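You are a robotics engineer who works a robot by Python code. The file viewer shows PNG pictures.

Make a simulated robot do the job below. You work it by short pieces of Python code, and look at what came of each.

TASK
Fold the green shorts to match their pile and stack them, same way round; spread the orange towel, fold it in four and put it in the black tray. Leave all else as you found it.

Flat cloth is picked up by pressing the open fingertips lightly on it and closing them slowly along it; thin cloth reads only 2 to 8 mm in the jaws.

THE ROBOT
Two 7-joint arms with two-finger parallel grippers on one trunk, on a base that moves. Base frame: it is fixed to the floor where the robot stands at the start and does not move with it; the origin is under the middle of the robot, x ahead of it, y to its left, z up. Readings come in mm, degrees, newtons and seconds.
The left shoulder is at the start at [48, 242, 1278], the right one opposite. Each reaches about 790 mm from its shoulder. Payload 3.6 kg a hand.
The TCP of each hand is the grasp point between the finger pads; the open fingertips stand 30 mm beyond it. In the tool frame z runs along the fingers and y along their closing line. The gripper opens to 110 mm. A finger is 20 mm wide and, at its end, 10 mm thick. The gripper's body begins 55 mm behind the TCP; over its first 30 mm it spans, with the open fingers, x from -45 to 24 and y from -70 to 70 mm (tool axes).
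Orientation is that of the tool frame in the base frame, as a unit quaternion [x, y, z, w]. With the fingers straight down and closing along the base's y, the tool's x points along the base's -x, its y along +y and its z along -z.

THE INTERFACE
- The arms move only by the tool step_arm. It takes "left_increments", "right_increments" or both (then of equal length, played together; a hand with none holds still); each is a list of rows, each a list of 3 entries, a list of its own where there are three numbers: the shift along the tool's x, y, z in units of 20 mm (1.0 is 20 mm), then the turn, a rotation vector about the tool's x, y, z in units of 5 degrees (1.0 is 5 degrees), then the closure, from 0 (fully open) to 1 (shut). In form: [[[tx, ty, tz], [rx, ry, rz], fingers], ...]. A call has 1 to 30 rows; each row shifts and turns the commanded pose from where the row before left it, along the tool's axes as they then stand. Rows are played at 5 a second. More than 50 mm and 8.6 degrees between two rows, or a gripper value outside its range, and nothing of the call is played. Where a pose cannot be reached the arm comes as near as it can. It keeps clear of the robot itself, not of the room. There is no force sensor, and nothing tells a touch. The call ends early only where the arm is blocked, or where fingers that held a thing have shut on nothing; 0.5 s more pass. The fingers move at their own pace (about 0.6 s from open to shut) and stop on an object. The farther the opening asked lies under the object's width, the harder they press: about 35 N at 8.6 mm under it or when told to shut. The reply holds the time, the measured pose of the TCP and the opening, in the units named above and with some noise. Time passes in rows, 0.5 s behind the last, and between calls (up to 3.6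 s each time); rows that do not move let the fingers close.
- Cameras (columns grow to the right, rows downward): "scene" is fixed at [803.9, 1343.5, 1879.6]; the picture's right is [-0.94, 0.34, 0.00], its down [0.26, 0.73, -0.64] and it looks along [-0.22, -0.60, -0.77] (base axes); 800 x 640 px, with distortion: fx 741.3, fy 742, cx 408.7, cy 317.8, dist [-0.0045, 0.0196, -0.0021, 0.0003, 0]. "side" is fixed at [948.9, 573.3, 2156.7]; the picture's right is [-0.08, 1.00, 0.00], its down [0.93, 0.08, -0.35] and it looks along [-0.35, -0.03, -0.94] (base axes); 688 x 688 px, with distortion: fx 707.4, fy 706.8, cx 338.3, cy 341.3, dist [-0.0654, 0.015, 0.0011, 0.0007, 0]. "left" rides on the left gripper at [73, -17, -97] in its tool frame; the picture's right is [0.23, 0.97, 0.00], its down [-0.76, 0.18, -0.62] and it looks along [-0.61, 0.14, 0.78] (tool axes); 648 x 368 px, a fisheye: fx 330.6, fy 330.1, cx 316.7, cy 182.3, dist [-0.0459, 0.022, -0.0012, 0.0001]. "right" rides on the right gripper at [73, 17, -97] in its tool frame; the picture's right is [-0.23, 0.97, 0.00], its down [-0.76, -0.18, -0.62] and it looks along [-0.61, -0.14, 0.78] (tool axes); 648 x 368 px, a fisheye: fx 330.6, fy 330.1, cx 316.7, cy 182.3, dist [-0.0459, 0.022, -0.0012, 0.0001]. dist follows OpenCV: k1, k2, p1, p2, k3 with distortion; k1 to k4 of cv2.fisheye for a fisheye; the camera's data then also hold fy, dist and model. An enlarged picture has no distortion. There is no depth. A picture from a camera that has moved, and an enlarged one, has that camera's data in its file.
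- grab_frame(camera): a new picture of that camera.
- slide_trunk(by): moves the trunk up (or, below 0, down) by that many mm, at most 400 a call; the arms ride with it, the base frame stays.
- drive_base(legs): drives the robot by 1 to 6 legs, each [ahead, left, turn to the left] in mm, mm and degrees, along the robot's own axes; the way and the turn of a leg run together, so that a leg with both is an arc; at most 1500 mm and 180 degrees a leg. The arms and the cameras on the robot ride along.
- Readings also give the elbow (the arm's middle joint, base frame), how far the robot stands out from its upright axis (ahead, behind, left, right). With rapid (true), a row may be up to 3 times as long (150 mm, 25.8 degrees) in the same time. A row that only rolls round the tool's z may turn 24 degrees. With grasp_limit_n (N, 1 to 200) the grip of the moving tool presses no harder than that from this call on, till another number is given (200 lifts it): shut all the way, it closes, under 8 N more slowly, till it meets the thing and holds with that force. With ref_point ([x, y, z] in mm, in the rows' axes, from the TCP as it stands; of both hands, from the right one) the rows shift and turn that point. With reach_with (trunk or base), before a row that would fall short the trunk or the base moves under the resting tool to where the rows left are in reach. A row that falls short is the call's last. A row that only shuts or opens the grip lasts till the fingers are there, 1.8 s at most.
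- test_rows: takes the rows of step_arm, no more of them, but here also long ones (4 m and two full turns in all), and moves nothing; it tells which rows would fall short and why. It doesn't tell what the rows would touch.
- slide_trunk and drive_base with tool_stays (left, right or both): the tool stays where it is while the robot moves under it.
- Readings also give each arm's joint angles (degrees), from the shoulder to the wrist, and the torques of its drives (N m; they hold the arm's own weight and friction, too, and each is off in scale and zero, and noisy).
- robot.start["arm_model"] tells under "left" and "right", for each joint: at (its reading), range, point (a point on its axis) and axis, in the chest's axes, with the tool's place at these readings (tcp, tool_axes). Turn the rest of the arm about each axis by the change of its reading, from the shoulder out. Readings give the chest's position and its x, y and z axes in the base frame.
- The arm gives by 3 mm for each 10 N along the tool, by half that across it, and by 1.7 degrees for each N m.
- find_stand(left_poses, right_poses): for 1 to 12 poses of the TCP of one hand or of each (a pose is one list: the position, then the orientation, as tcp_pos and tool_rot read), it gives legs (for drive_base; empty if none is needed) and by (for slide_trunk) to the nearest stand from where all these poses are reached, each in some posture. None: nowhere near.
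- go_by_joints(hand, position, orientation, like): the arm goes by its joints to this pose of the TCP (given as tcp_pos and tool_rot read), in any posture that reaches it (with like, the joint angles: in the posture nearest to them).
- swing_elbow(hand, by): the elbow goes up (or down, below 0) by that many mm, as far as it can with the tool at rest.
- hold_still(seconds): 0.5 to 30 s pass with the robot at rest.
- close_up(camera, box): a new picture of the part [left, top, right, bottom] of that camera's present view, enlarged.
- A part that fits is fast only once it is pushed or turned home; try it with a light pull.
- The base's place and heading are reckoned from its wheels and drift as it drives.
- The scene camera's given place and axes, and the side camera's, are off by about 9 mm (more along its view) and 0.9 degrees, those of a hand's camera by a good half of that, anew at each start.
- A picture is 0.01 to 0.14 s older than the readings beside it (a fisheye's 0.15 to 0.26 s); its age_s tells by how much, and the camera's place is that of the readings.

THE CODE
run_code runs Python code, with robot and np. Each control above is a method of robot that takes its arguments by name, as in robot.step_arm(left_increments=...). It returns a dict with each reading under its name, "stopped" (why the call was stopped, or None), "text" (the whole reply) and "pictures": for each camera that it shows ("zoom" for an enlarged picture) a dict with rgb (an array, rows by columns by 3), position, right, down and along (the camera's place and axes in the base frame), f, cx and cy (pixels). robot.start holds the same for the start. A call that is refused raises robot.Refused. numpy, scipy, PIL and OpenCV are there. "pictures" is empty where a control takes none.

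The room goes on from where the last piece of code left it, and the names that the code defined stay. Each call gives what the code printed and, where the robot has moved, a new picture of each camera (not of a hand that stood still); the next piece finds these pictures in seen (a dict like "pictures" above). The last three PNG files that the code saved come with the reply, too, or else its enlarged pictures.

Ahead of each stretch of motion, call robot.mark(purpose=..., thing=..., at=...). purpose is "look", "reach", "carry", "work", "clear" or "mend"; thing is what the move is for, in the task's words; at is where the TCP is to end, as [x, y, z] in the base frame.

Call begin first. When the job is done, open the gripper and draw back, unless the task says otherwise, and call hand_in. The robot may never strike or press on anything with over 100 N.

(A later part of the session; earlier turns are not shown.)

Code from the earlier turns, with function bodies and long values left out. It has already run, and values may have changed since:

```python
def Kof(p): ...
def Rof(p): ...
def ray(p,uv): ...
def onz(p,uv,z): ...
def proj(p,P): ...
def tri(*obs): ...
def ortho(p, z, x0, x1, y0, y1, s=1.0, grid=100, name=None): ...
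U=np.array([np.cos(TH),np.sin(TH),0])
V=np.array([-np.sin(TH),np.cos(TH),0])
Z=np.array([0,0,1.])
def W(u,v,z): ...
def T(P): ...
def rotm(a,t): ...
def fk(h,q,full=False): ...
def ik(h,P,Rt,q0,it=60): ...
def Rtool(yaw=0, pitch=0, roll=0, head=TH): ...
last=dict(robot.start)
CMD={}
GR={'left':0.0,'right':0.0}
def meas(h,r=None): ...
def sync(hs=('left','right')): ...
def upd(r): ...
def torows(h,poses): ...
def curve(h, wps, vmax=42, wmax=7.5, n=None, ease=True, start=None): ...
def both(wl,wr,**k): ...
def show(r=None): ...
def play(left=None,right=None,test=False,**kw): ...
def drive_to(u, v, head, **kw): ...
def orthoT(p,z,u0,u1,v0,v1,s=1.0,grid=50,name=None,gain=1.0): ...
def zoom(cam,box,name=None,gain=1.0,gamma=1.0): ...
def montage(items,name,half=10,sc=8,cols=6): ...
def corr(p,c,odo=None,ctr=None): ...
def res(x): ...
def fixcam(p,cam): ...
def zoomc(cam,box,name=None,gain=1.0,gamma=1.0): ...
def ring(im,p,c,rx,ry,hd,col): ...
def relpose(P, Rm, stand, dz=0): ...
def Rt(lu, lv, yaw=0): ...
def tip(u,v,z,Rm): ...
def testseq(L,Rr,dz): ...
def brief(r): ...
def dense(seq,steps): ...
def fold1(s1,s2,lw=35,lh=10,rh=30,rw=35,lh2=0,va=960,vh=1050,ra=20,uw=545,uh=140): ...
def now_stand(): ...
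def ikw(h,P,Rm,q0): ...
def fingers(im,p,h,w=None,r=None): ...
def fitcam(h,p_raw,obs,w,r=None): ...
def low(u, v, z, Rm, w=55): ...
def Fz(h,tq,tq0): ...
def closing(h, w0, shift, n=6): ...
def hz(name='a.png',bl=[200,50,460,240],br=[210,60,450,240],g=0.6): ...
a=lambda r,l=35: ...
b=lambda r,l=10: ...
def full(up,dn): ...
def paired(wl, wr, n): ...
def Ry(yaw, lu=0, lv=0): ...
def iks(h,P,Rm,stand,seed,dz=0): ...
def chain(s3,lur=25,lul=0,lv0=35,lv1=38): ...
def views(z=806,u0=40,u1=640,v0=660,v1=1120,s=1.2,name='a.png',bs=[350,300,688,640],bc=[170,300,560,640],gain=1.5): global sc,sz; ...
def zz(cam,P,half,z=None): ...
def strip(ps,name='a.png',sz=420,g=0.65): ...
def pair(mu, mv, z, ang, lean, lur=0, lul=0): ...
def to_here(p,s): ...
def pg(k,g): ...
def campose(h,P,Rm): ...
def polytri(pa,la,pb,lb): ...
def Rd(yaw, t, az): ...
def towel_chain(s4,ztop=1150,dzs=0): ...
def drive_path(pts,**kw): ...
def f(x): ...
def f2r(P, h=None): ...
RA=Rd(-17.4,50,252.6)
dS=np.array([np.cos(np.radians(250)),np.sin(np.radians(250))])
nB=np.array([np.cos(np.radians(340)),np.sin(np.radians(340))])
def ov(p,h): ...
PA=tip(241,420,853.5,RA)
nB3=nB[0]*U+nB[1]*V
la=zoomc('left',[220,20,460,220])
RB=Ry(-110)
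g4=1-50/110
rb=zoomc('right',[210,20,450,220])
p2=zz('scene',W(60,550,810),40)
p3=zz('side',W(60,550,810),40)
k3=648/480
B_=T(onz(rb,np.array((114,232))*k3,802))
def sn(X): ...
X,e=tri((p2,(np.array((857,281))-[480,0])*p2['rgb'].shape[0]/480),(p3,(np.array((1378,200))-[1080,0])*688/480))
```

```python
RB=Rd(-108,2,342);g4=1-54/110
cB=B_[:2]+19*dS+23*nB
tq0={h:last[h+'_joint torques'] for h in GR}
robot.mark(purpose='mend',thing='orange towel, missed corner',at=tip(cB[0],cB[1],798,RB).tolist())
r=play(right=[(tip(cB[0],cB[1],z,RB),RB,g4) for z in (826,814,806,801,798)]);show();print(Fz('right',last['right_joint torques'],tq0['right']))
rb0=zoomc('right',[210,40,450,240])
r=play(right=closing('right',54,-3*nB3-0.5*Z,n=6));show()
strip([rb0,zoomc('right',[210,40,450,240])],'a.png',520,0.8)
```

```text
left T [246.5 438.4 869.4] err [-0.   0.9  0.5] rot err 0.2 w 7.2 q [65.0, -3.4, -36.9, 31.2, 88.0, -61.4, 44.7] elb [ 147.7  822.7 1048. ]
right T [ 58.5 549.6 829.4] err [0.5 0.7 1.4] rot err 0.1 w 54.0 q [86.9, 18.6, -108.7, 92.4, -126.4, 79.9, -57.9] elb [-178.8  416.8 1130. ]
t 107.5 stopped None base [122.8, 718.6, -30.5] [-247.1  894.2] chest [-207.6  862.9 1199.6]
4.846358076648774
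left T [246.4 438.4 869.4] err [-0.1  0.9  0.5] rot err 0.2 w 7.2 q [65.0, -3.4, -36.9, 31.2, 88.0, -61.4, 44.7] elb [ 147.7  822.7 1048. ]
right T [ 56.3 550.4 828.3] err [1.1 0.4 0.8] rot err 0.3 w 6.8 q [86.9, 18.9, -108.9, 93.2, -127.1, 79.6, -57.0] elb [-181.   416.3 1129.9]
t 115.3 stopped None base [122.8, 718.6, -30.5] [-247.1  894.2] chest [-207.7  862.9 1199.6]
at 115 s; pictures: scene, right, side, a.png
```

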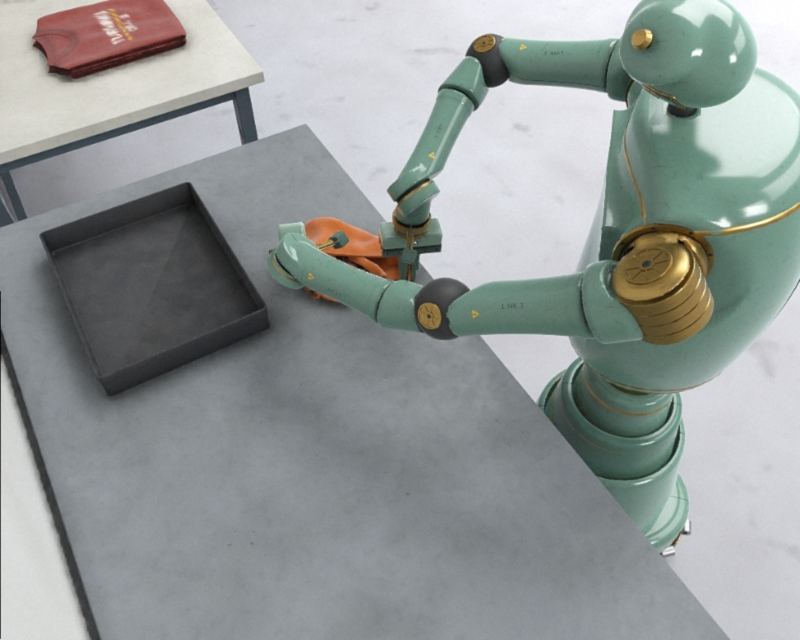

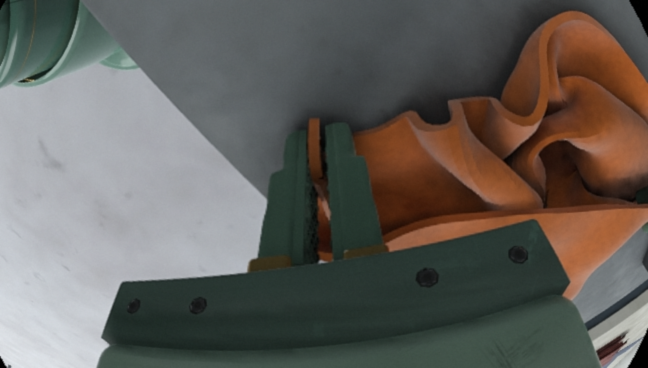

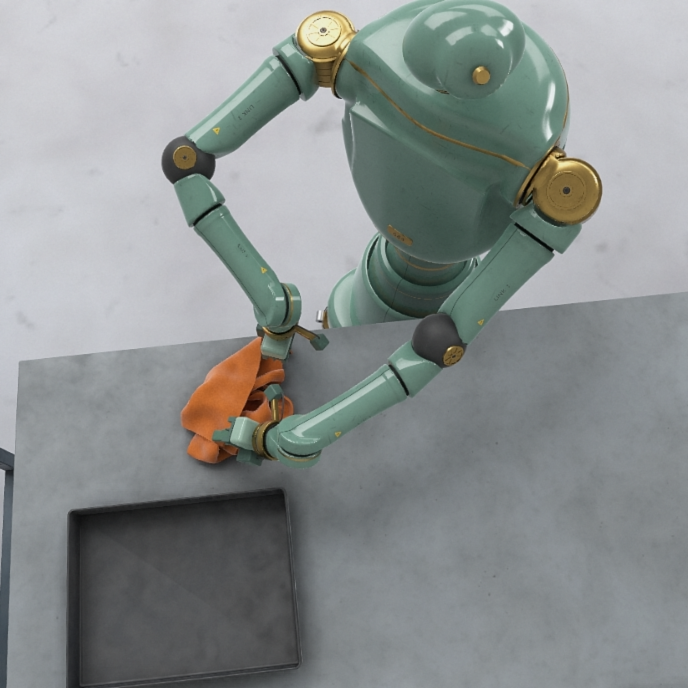

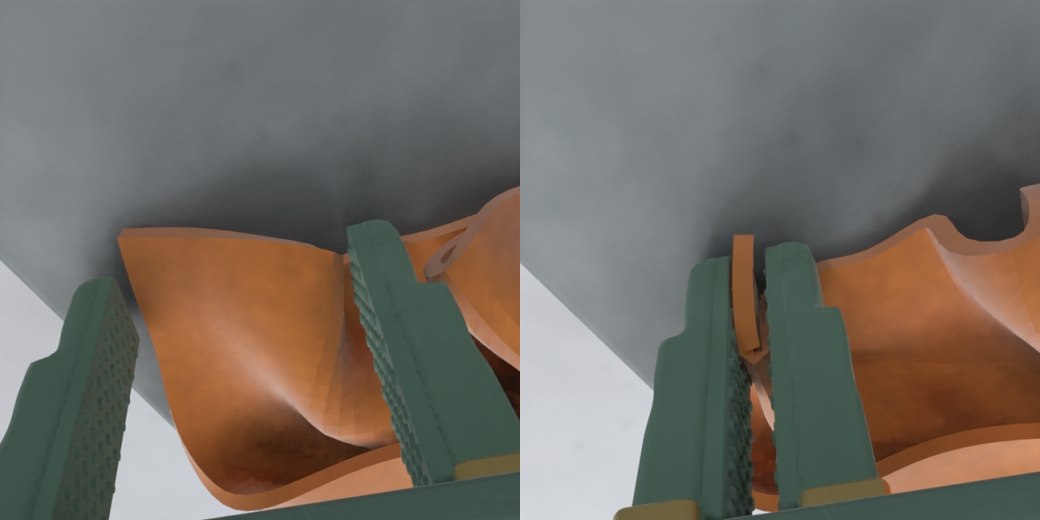

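```python
s4=now_stand();print(s4)
def tpose(v,z,tl,tr_,yb=-20,uB=52,sep=285,lul=8,lur=0):
    Ra=Ry(0,lul,-tl);Rb=Ry(yb,lur,-tr_)
    return (tip(uB+sep,v,z,Ra),Ra,1),(tip(uB,v,z,Rb),Rb,1)
def liftpath(top):
    l,r_=top
    wl=[(tip(250,425,915,Rd(-15,50,255)),Rd(-15,50,255),1),(tip(285,475,1040,Rd(-8,50,265)),Rd(-8,50,265),1),(tip(325,530,1190,Rd(-2,55,275)),Rd(-2,55,275),1),l]
    wr=[(tip(56,550,880,Rd(-98,2,342)),Rd(-98,2,342),1),(tip(54,555,1030,Rd(-65,15,290)),Rd(-65,15,290),1),(tip(52,560,1190,Rd(-38,35,275)),Rd(-38,35,275),1),r_]
    return paired(wl,wr,[3,5,5,5])
for v,z,tl,tr_,yb in ((560,1340,60,55,-20),(560,1340,65,65,-20),(600,1340,60,50,-25),(520,1340,65,65,-15),(560,1340,70,75,-10)):
    tr=liftpath(tpose(v,z,tl,tr_,yb));t=robot.test_rows(left_increments=torows('left',tr['left']),right_increments=torows('right',tr['right']));print(v,z,tl,tr_,yb,brief(t))
```

```text
(np.float64(-247.12240064081664), np.float64(894.181815461218), np.float64(-41.5))
560 1340 60 55 -20 r:row 18, 19 (row 18: joint 1, 7 at its end (1 is at the shoulder); short by 
560 1340 65 65 -20 r:row 18, 19 (row 18: joint 1, 7 at its end (1 is at the shoulder); short by 
600 1340 60 50 -25 r:row 18, 19 (row 18: joint 1, 7 at its end (1 is at the shoulder); short by 
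520 1340 65 65 -15 r:row 18, 19 (row 18: joint 1, 7 at its end (1 is at the shoulder); short by 
560 1340 70 75 -10 r:row 17, 18, 19 (row 17: joint 1, 7 at its end (1 is at the shoulder); short
at 115 s; pictures: scene, side
```

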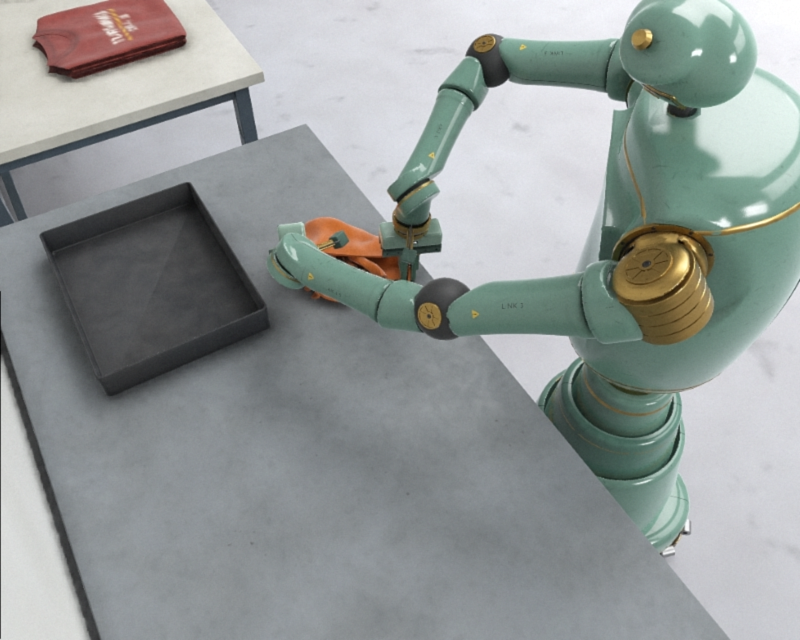

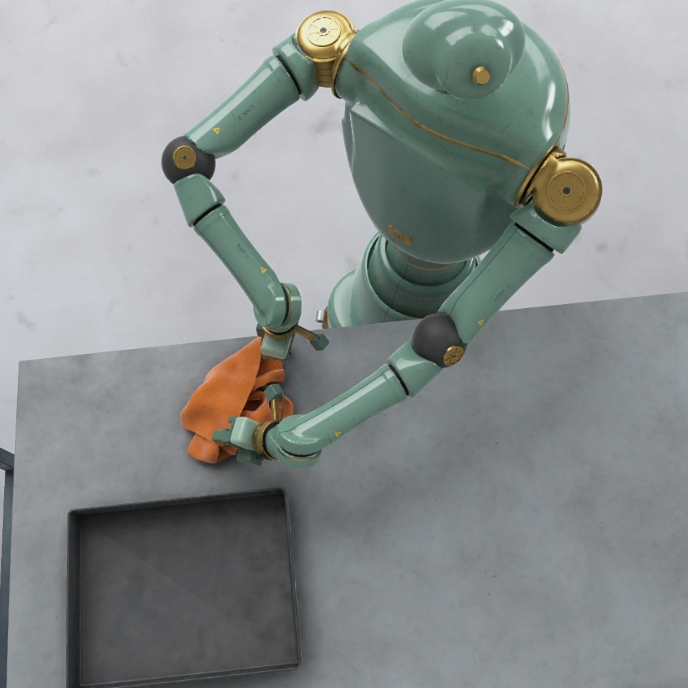

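```python
def liftpath(top,ym=(-98,-70,-48)):
    l,r_=top
    wl=[(tip(250,425,915,Rd(-15,50,255)),Rd(-15,50,255),1),(tip(285,475,1040,Rd(-8,50,265)),Rd(-8,50,265),1),(tip(325,530,1190,Rd(-2,55,275)),Rd(-2,55,275),1),l]
    wr=[(tip(56,550,880,Rd(ym[0],2,342)),Rd(ym[0],2,342),1),(tip(54,555,1030,Rd(ym[1],15,300)),Rd(ym[1],15,300),1),(tip(52,560,1190,Rd(ym[2],35,290)),Rd(ym[2],35,290),1),r_]
    return paired(wl,wr,[3,5,5,5])
for v,z,tl,tr_,yb,lur in ((560,1340,60,50,-40,0),(560,1340,60,35,-30,0),(560,1340,60,45,-30,20),(560,1340,60,45,-20,30),(560,1340,60,30,-20,30),(560,1340,60,55,-35,15),(520,1340,60,45,-30,20),(600,1340,60,45,-30,20)):
    tr=liftpath(tpose(v,z,tl,tr_,yb,lur=lur));t=robot.test_rows(left_increments=torows('left',tr['left']),right_increments=torows('right',tr['right']))
    q=np.array(last['right_joint angles'])
    for p_ in tr['right']: q,e,el=ikw('right',p_[0],p_[1],q)
    print(v,z,tl,tr_,yb,lur,brief(t)[:60],q.round())
```

```text
560 1340 60 50 -40 0 OK every row is in reach [ 168.   -7. -119.   80. -107.  127. -168.]
560 1340 60 35 -30 0 r:row 18, 19 (row 18: joint 7 at its end (1 is at the should [ 168.   -5. -124.   73.  -90.  123. -170.]
560 1340 60 45 -30 20 OK every row is in reach [ 164.   10. -106.   97. -110.  111. -161.]
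560 1340 60 45 -20 30 OK every row is in reach [ 163.   17. -103.  107. -112.  103. -163.]
560 1340 60 30 -20 30 OK every row is in reach [ 158.   22.  -98.  101. -105.  103. -164.]
560 1340 60 55 -35 15 OK every row is in reach [ 168.    3. -111.   97. -113.  115. -157.]
520 1340 60 45 -30 20 OK every row is in reach [ 163.   14. -109.   98. -111.  109. -163.]
600 1340 60 45 -30 20 OK every row is in reach [ 166.    6. -104.   96. -108.  114. -159.]
at 115 s; pictures: scene, side
```

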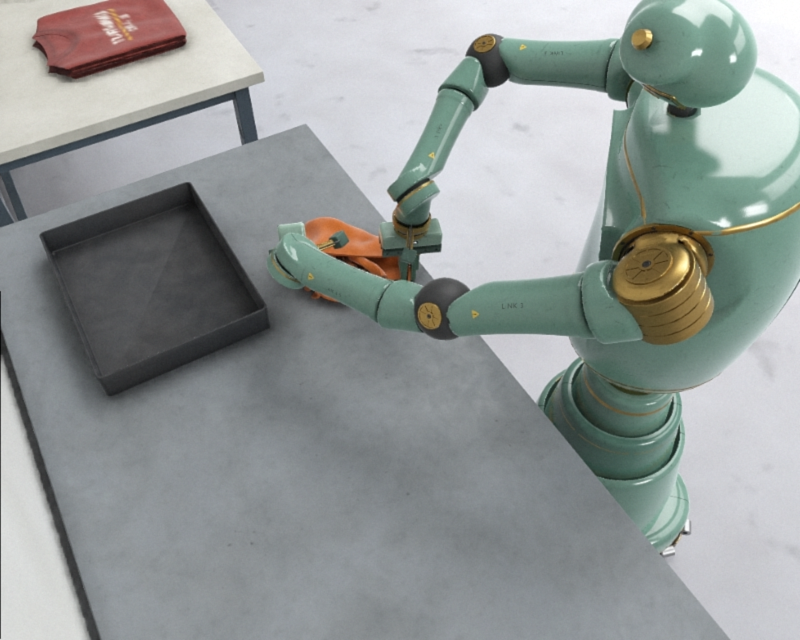

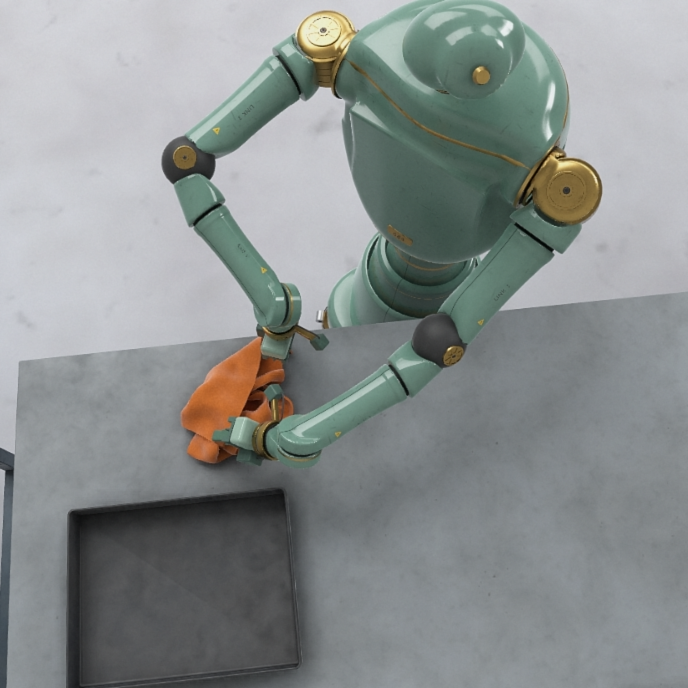

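```python
top=tpose(585,1340,60,45,-25,lur=25,sep=280)
tr=liftpath(top)
if brief(play(test=True,**tr)).startswith('OK'):
    robot.mark(purpose='work',thing='orange towel, lift and spread',at=top[0][0].tolist())
    r=play(**tr);show()
    strip([zz('scene',W(190,585,1080),190),zz('side',W(190,585,1080),190)],'a.png',620,0.85)
```

```text
every row is in reach
left T [ 327.9  611.3 1355.4] err [0.  0.5 0.5] rot err 0.2 w 7.0 q [97.5, 28.5, -34.4, 81.8, 103.0, -102.0, 121.5] elb [ 267.4  945.7 1219.1]
right T [  40.   604.8 1358.6] err [ 0.7  0.5 -0.6] rot err 0.4 w 6.2 q [162.5, 11.3, -100.2, 101.1, -113.3, 112.5, -161.5] elb [-272.4  553.1 1475.9]
t 120.2 stopped None base [122.8, 718.6, -30.5] [-247.1  894.2] chest [-207.6  863.  1199.6]
at 121 s; pictures: scene, right, left, side, a.png
```

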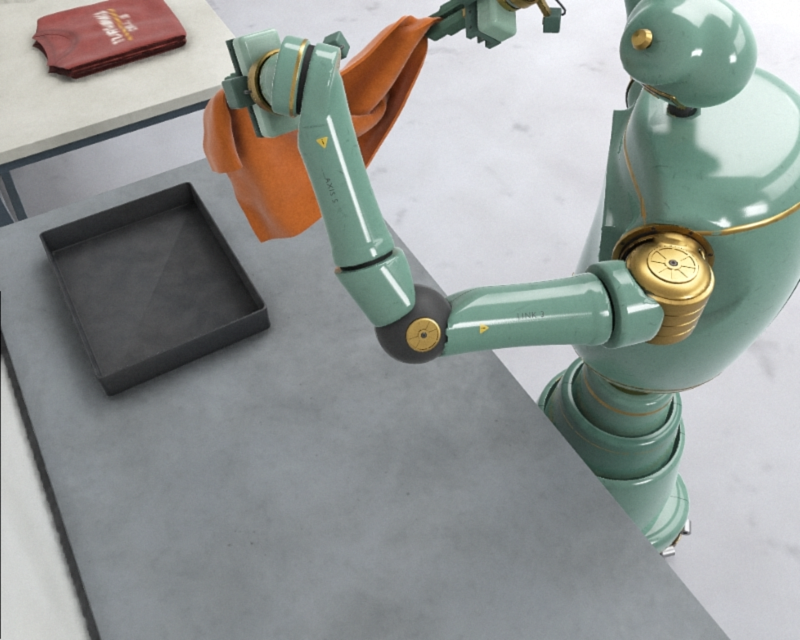

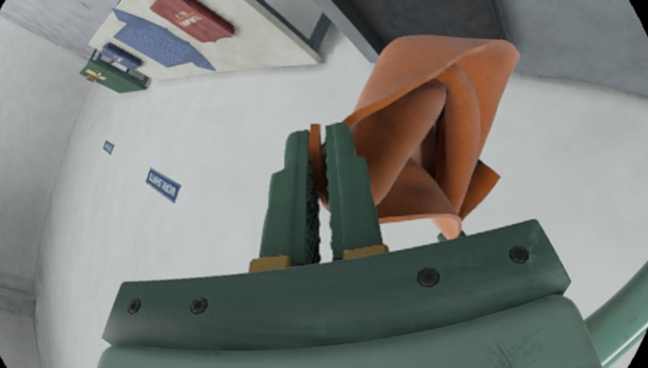

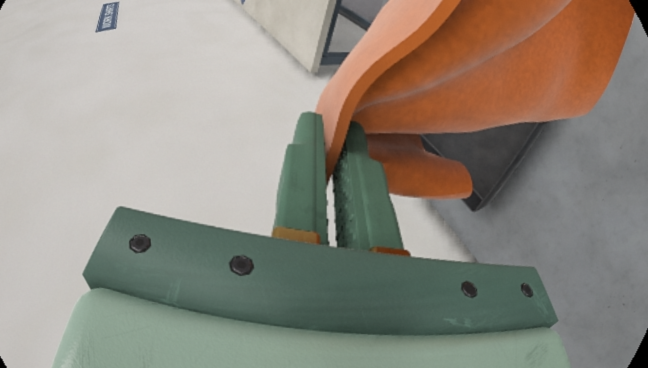

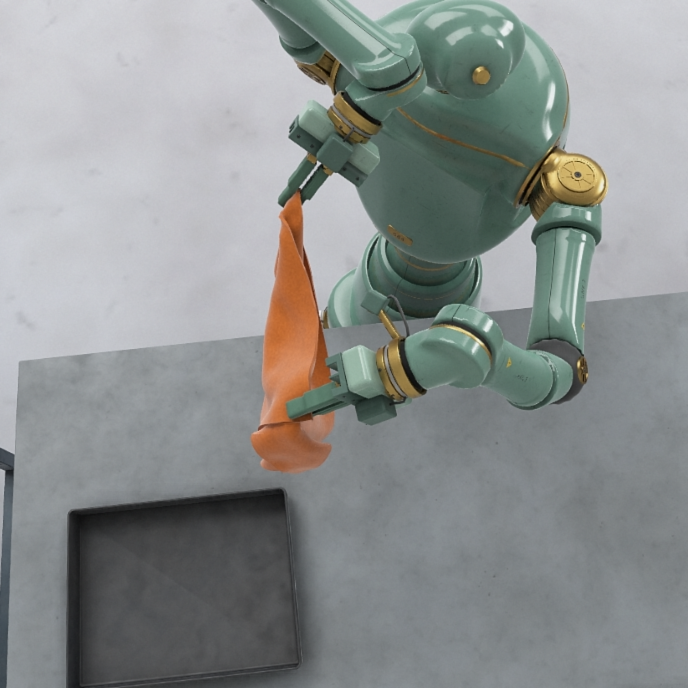

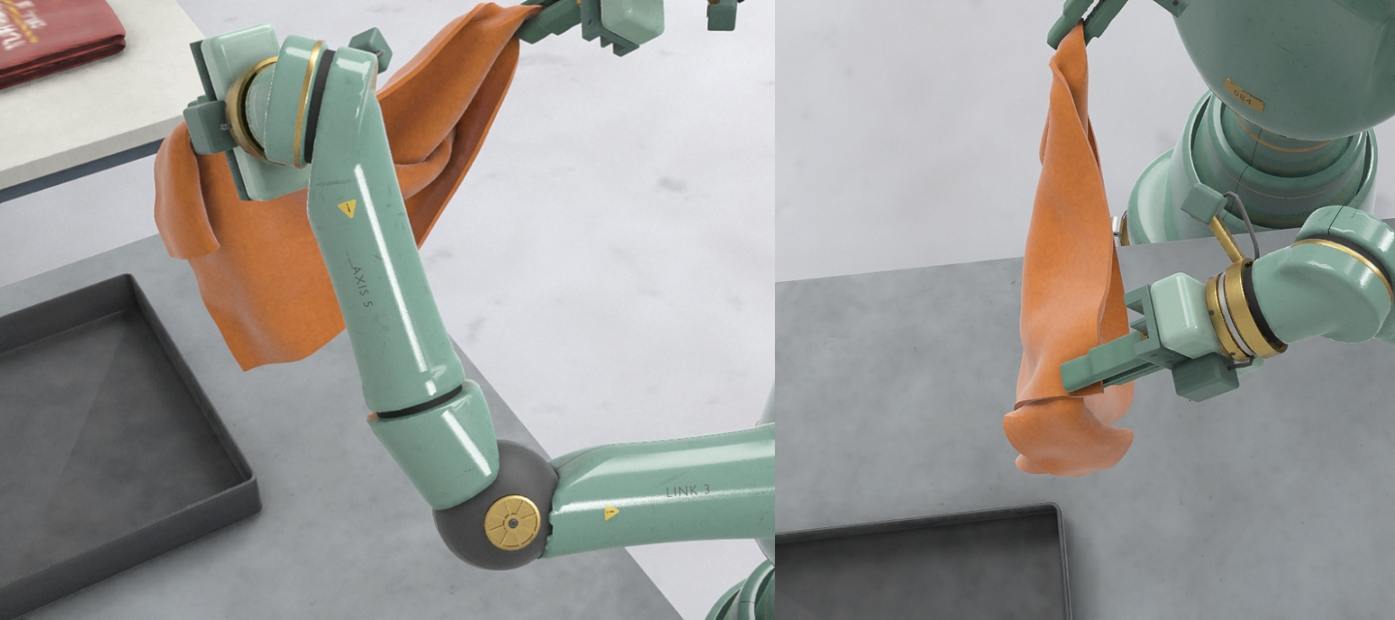

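```python
Pt=meas('left')[0]+30*meas('left')[1][:,2]
strip([zoomc('left',[270,60,420,210]),zoomc('side',[245,370,355,480]),zoomc('right',[370,130,520,260])],'a.png',500,0.8)
strip([zoomc('scene',[190,10,440,250]),zoomc('right',[320,20,540,250])],'b.png',600,0.8)
```

```text
at 122 s; pictures: a.png, b.png
```

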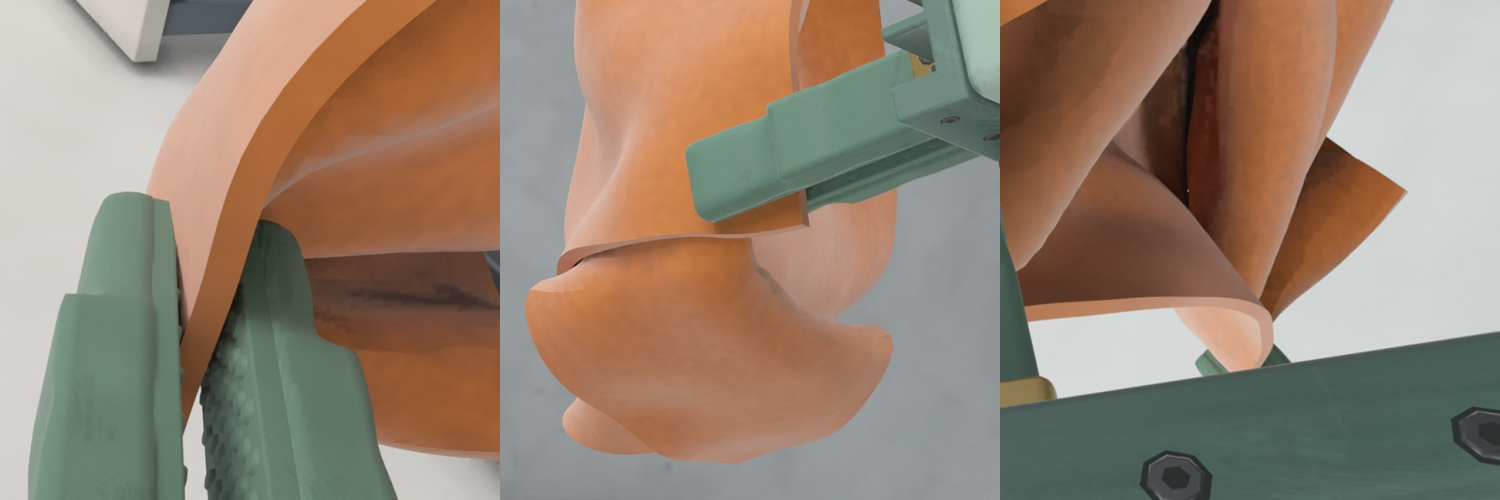

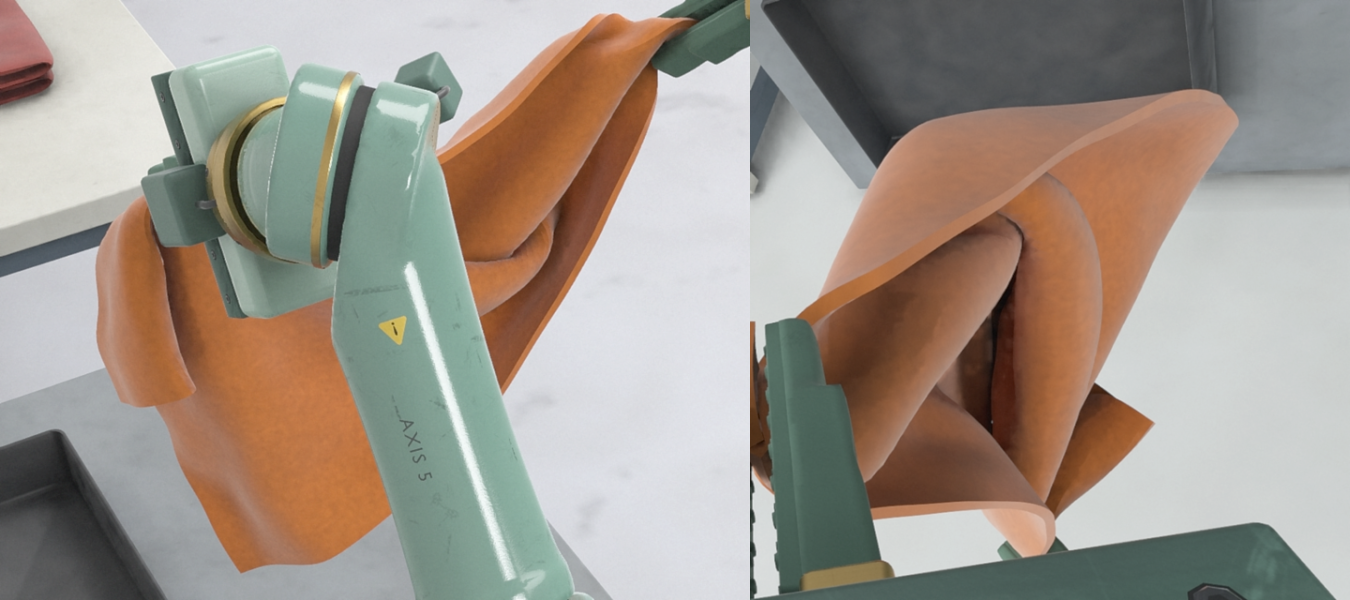

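```python
lo=tpose(600,985,85,20,-35,lur=15,sep=245,lul=5)
mid=tpose(595,1160,72,32,-30,lur=20,sep=262,lul=6)
tr=paired([mid[0],lo[0]],[mid[1],lo[1]],[6,6])
if brief(play(test=True,**tr)).startswith('OK'):
    robot.mark(purpose='mend',thing='orange towel, fold caught with the corner',at=lo[0][0].tolist())
    r=play(**tr);show()
    strip([zoomc('left',[240,40,460,240]),zz('side',W(290,600,960),70),zz('scene',W(200,600,900),120)],'a.png',480,0.8)
```

```text
every row is in reach
left T [294.4 630.6 988. ] err [0.  0.8 0.4] rot err 0.4 w 6.9 q [24.3, 27.4, -17.0, 102.4, 85.8, -36.7, 57.4] elb [ 136.1 1062.5  935. ]
right T [  43.9  610.4 1011.4] err [-0.4  0.5 -0.8] rot err 0.1 w 6.2 q [117.6, 11.1, -109.7, 120.9, -131.7, 94.5, -106.3] elb [-152.3  448.2 1292. ]
t 125.5 stopped None base [122.8, 718.7, -30.5] [-247.1  894.3] chest [-207.4  863.1 1198.9]
at 126 s; pictures: scene, right, left, side, a.png
```

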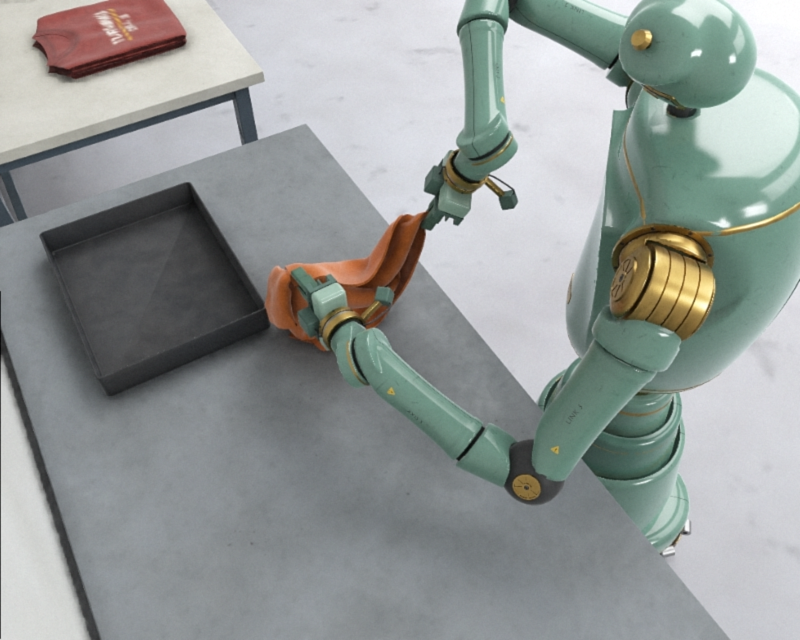

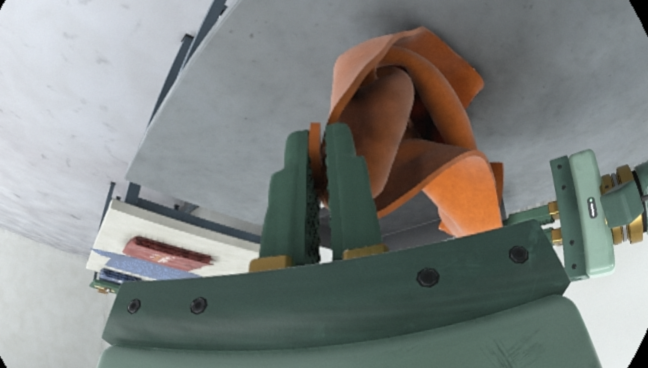

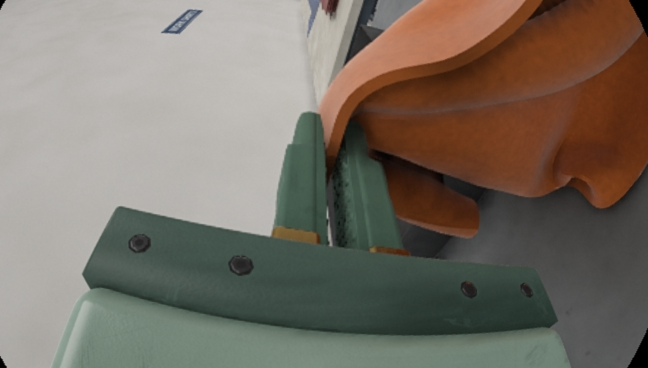

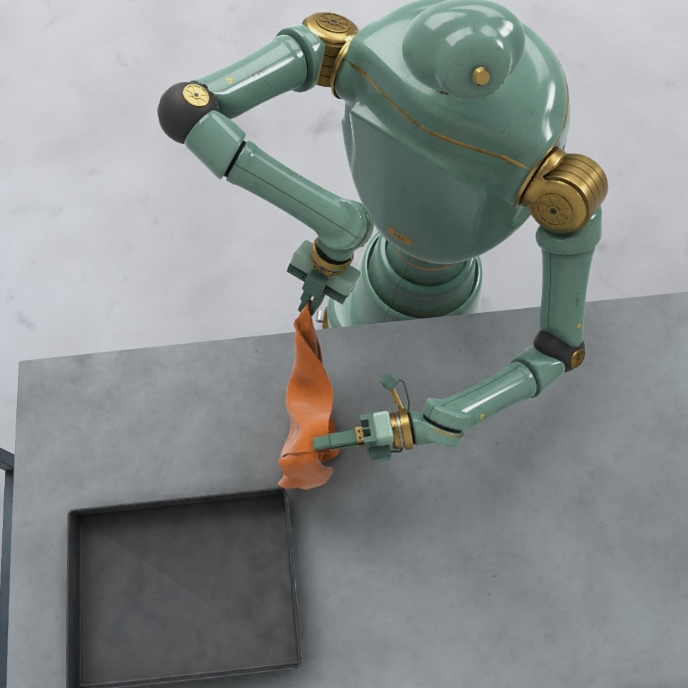

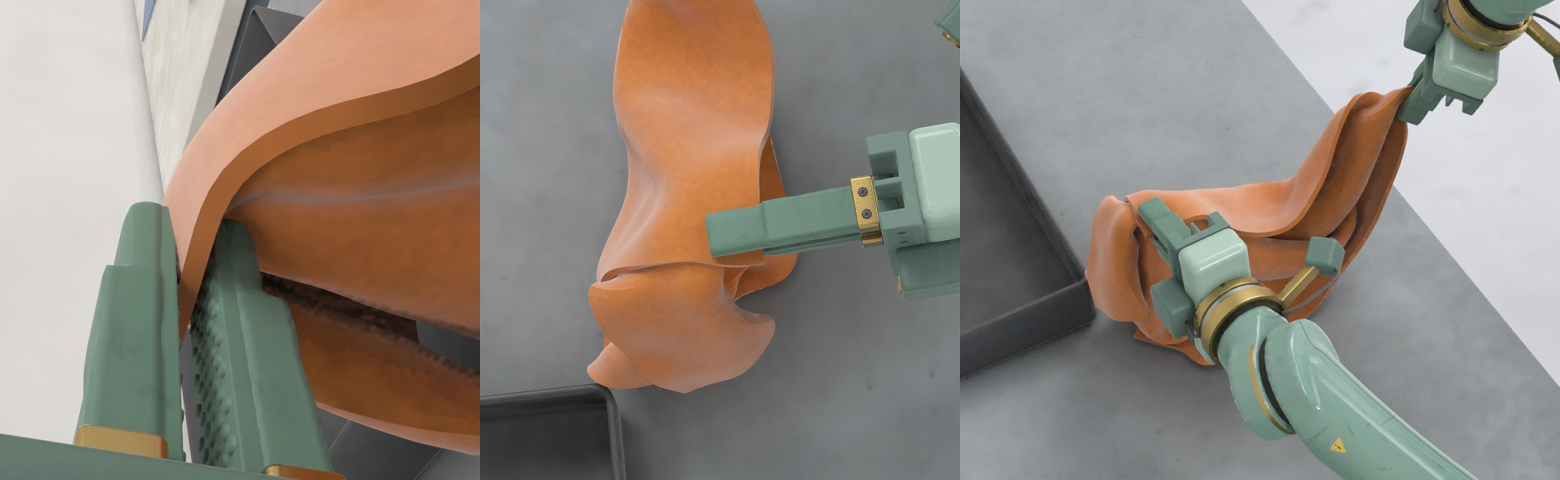

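```python
P,Rm=CMD['left']
r=play(left=[(P,Rm,1-15/110),(P,Rm,1.0)]);show()
strip([zoomc('left',[240,40,460,240]),zz('side',W(290,600,960),70),zz('scene',W(200,600,900),120)],'a.png',480,0.8)
```

```text
left T [294.  630.6 988.2] err [-0.4  0.8  0.6] rot err 0.3 w 6.1 q [24.3, 27.5, -17.0, 102.5, 85.5, -36.8, 58.0] elb [ 136.4 1063.4  935.1]
right T [  43.9  610.3 1011.7] err [-0.4  0.4 -0.5] rot err 0.1 w 6.2 q [117.6, 11.1, -109.7, 120.9, -131.7, 94.5, -106.3] elb [-152.3  448.2 1292. ]
t 131.7 stopped None base [122.8, 718.6, -30.5] [-247.1  894.2] chest [-207.4  863.  1198.8]
at 132 s; pictures: scene, side, a.png
```

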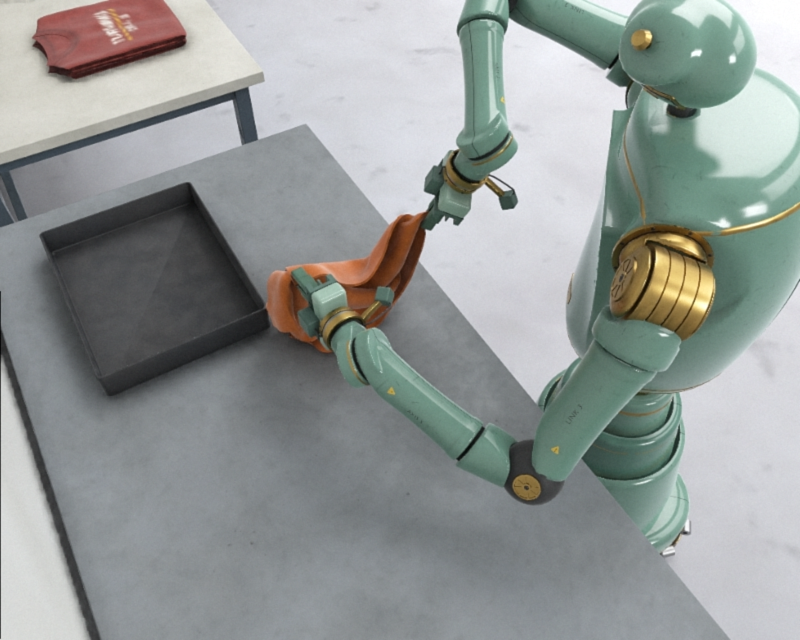

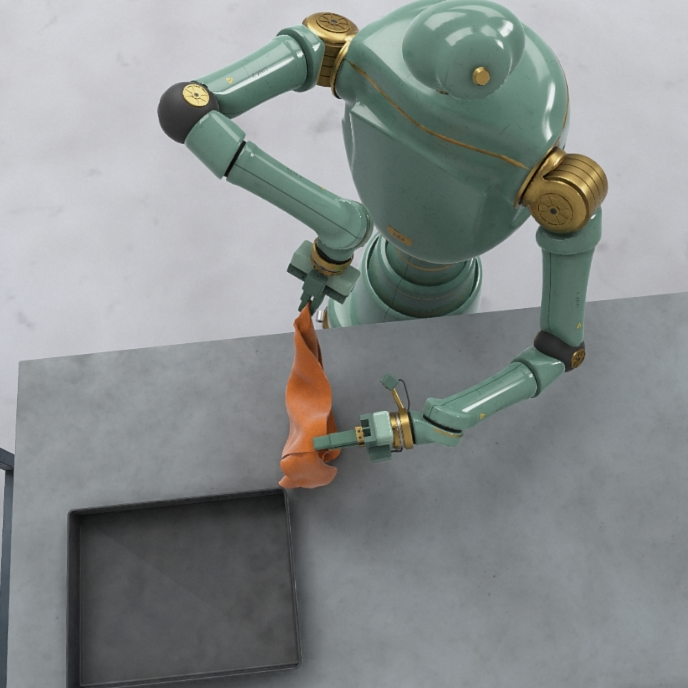

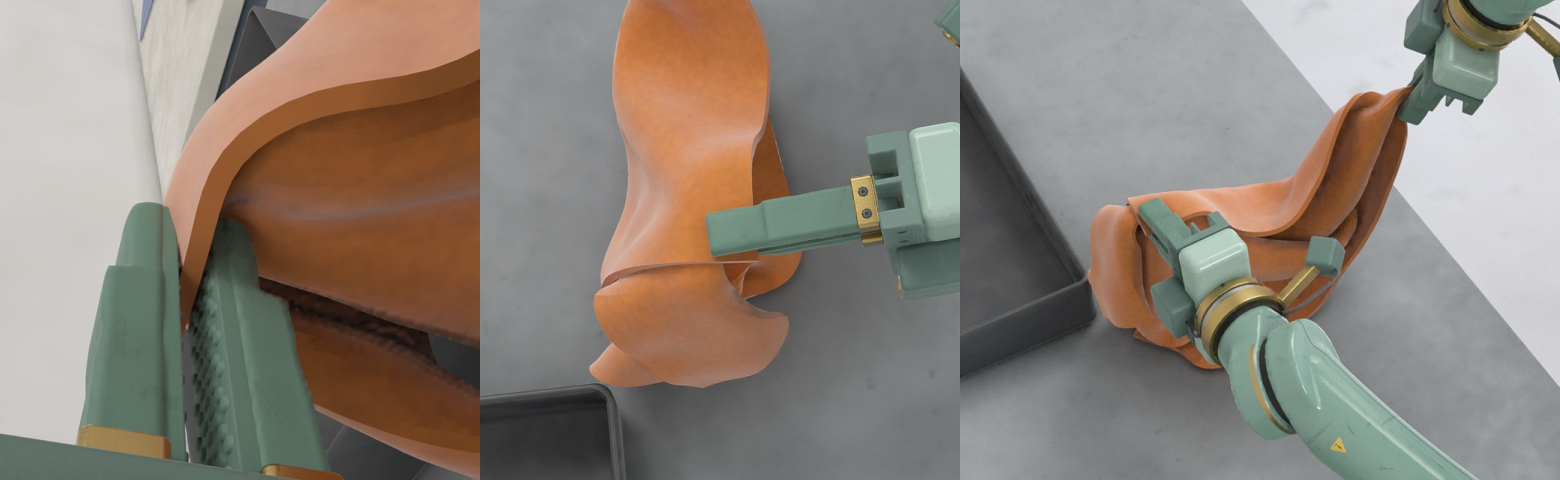

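```python
Ra=Ry(0,3,-62);Rb=Ry(-35,12,-8)
wl=[(tip(294,680,915,Ry(0,4,-72)),Ry(0,4,-72),1),(tip(292,765,842,Ra),Ra,1)]
wr=[(tip(60,625,940,Ry(-35,14,-14)),Ry(-35,14,-14),1),(tip(68,655,890,Rb),Rb,1)]
tr=paired(wl,wr,[4,4])
q=np.array(last['left_joint angles'])
for p_ in tr['left']: q,e,el=ikw('left',p_[0],p_[1],q)
print(q,el)
if brief(play(test=True,**tr)).startswith('OK') and el[2]>880:
    robot.mark(purpose='mend',thing='orange towel, edge caught with the corner',at=wl[-1][0].tolist())
    r=play(**tr);show()
    strip([zoomc('left',[220,30,480,250]),zz('side',W(290,740,840),60),zz('scene',W(250,700,830),100)],'a.png',480,0.8)
```

```text
[  1.4  46.8  -9.8 106.   97.2 -42.3  49.8] [ 118.1 1196.6  977.4]
every row is in reach
left T [289.9 792.1 856.7] err [-0.6  0.7  0.6] rot err 0.3 w 5.3 q [1.1, 46.7, -9.5, 106.0, 98.1, -42.3, 49.0] elb [ 116.6 1197.9  977.9]
right T [ 61.2 659.2 917.6] err [-0.6  0.1 -1.5] rot err 0.2 w 6.2 q [101.6, 6.1, -111.3, 111.3, -133.8, 84.9, -101.5] elb [-123.1  456.8 1206.9]
t 134.0 stopped None base [122.8, 718.6, -30.5] [-247.1  894.2] chest [-207.5  863.3 1199.4]
at 135 s; pictures: scene, right, left, side, a.png
```

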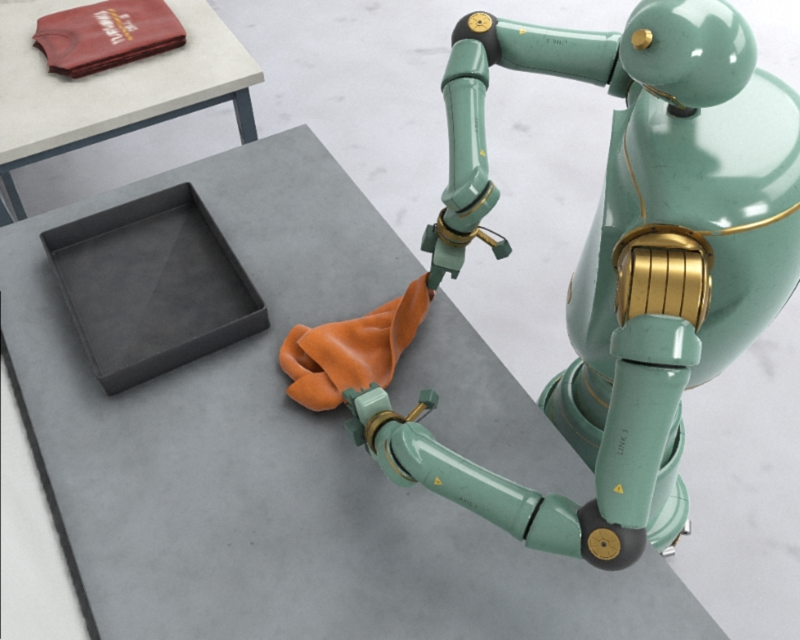

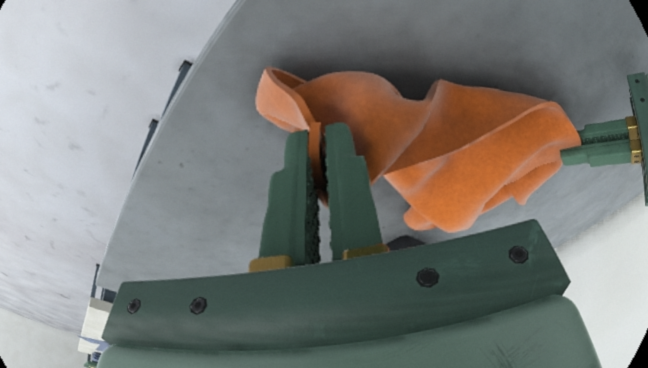

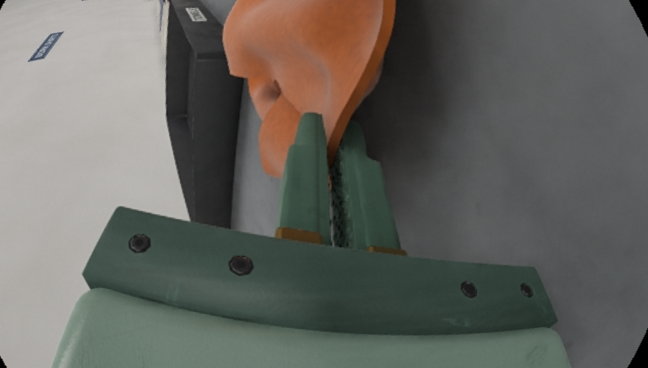

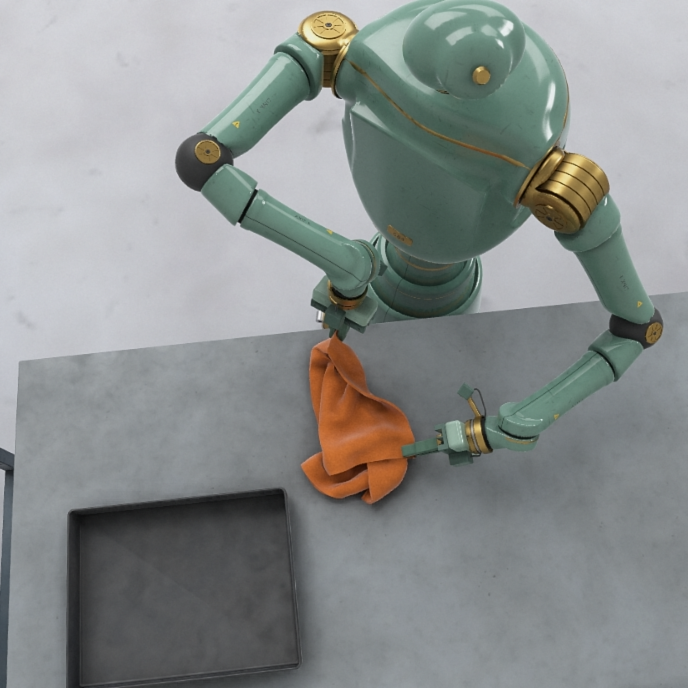

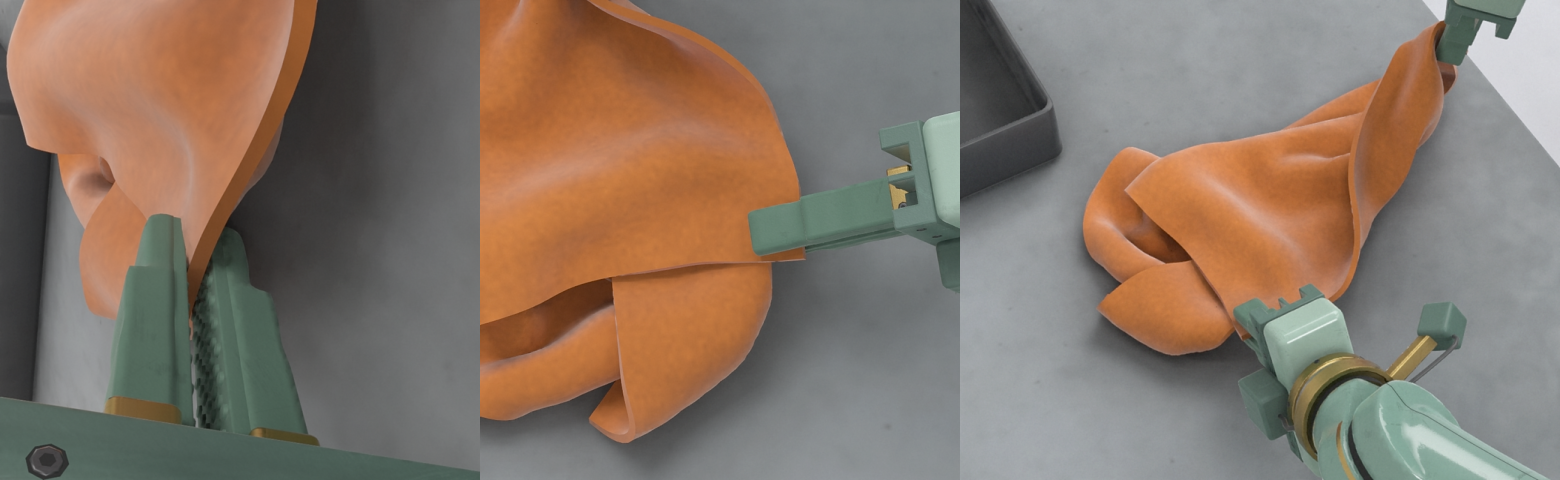

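```python
P,Rm=CMD['left'];g5=1-17/110
robot.mark(purpose='mend',thing='orange towel, edge caught with the corner',at=(P+12*V).tolist())
r=play(left=[(P,Rm,g5),(P+5*V,Rm,g5),(P+12*V+2*Z,Rm,g5)]);show()
strip([zoomc('left',[240,60,440,230]),zz('side',W(290,760,840),35),zz('right',W(290,765,840),40)],'a.png',480,0.8)
```

```text
left T [290.3 804.5 858.5] err [-0.1  1.   0.4] rot err 0.2 w 17.3 q [-1.3, 48.3, -7.8, 107.0, 99.7, -42.1, 47.9] elb [ 115.5 1207.   984. ]
right T [ 61.1 659.3 917.9] err [-0.6  0.3 -1.2] rot err 0.2 w 6.2 q [101.6, 6.2, -111.3, 111.4, -133.8, 84.9, -101.5] elb [-123.1  456.8 1206.9]
t 135.7 stopped None base [122.8, 718.7, -30.5] [-247.1  894.3] chest [-207.5  863.6 1199.4]
at 136 s; pictures: scene, left, side, a.png
```

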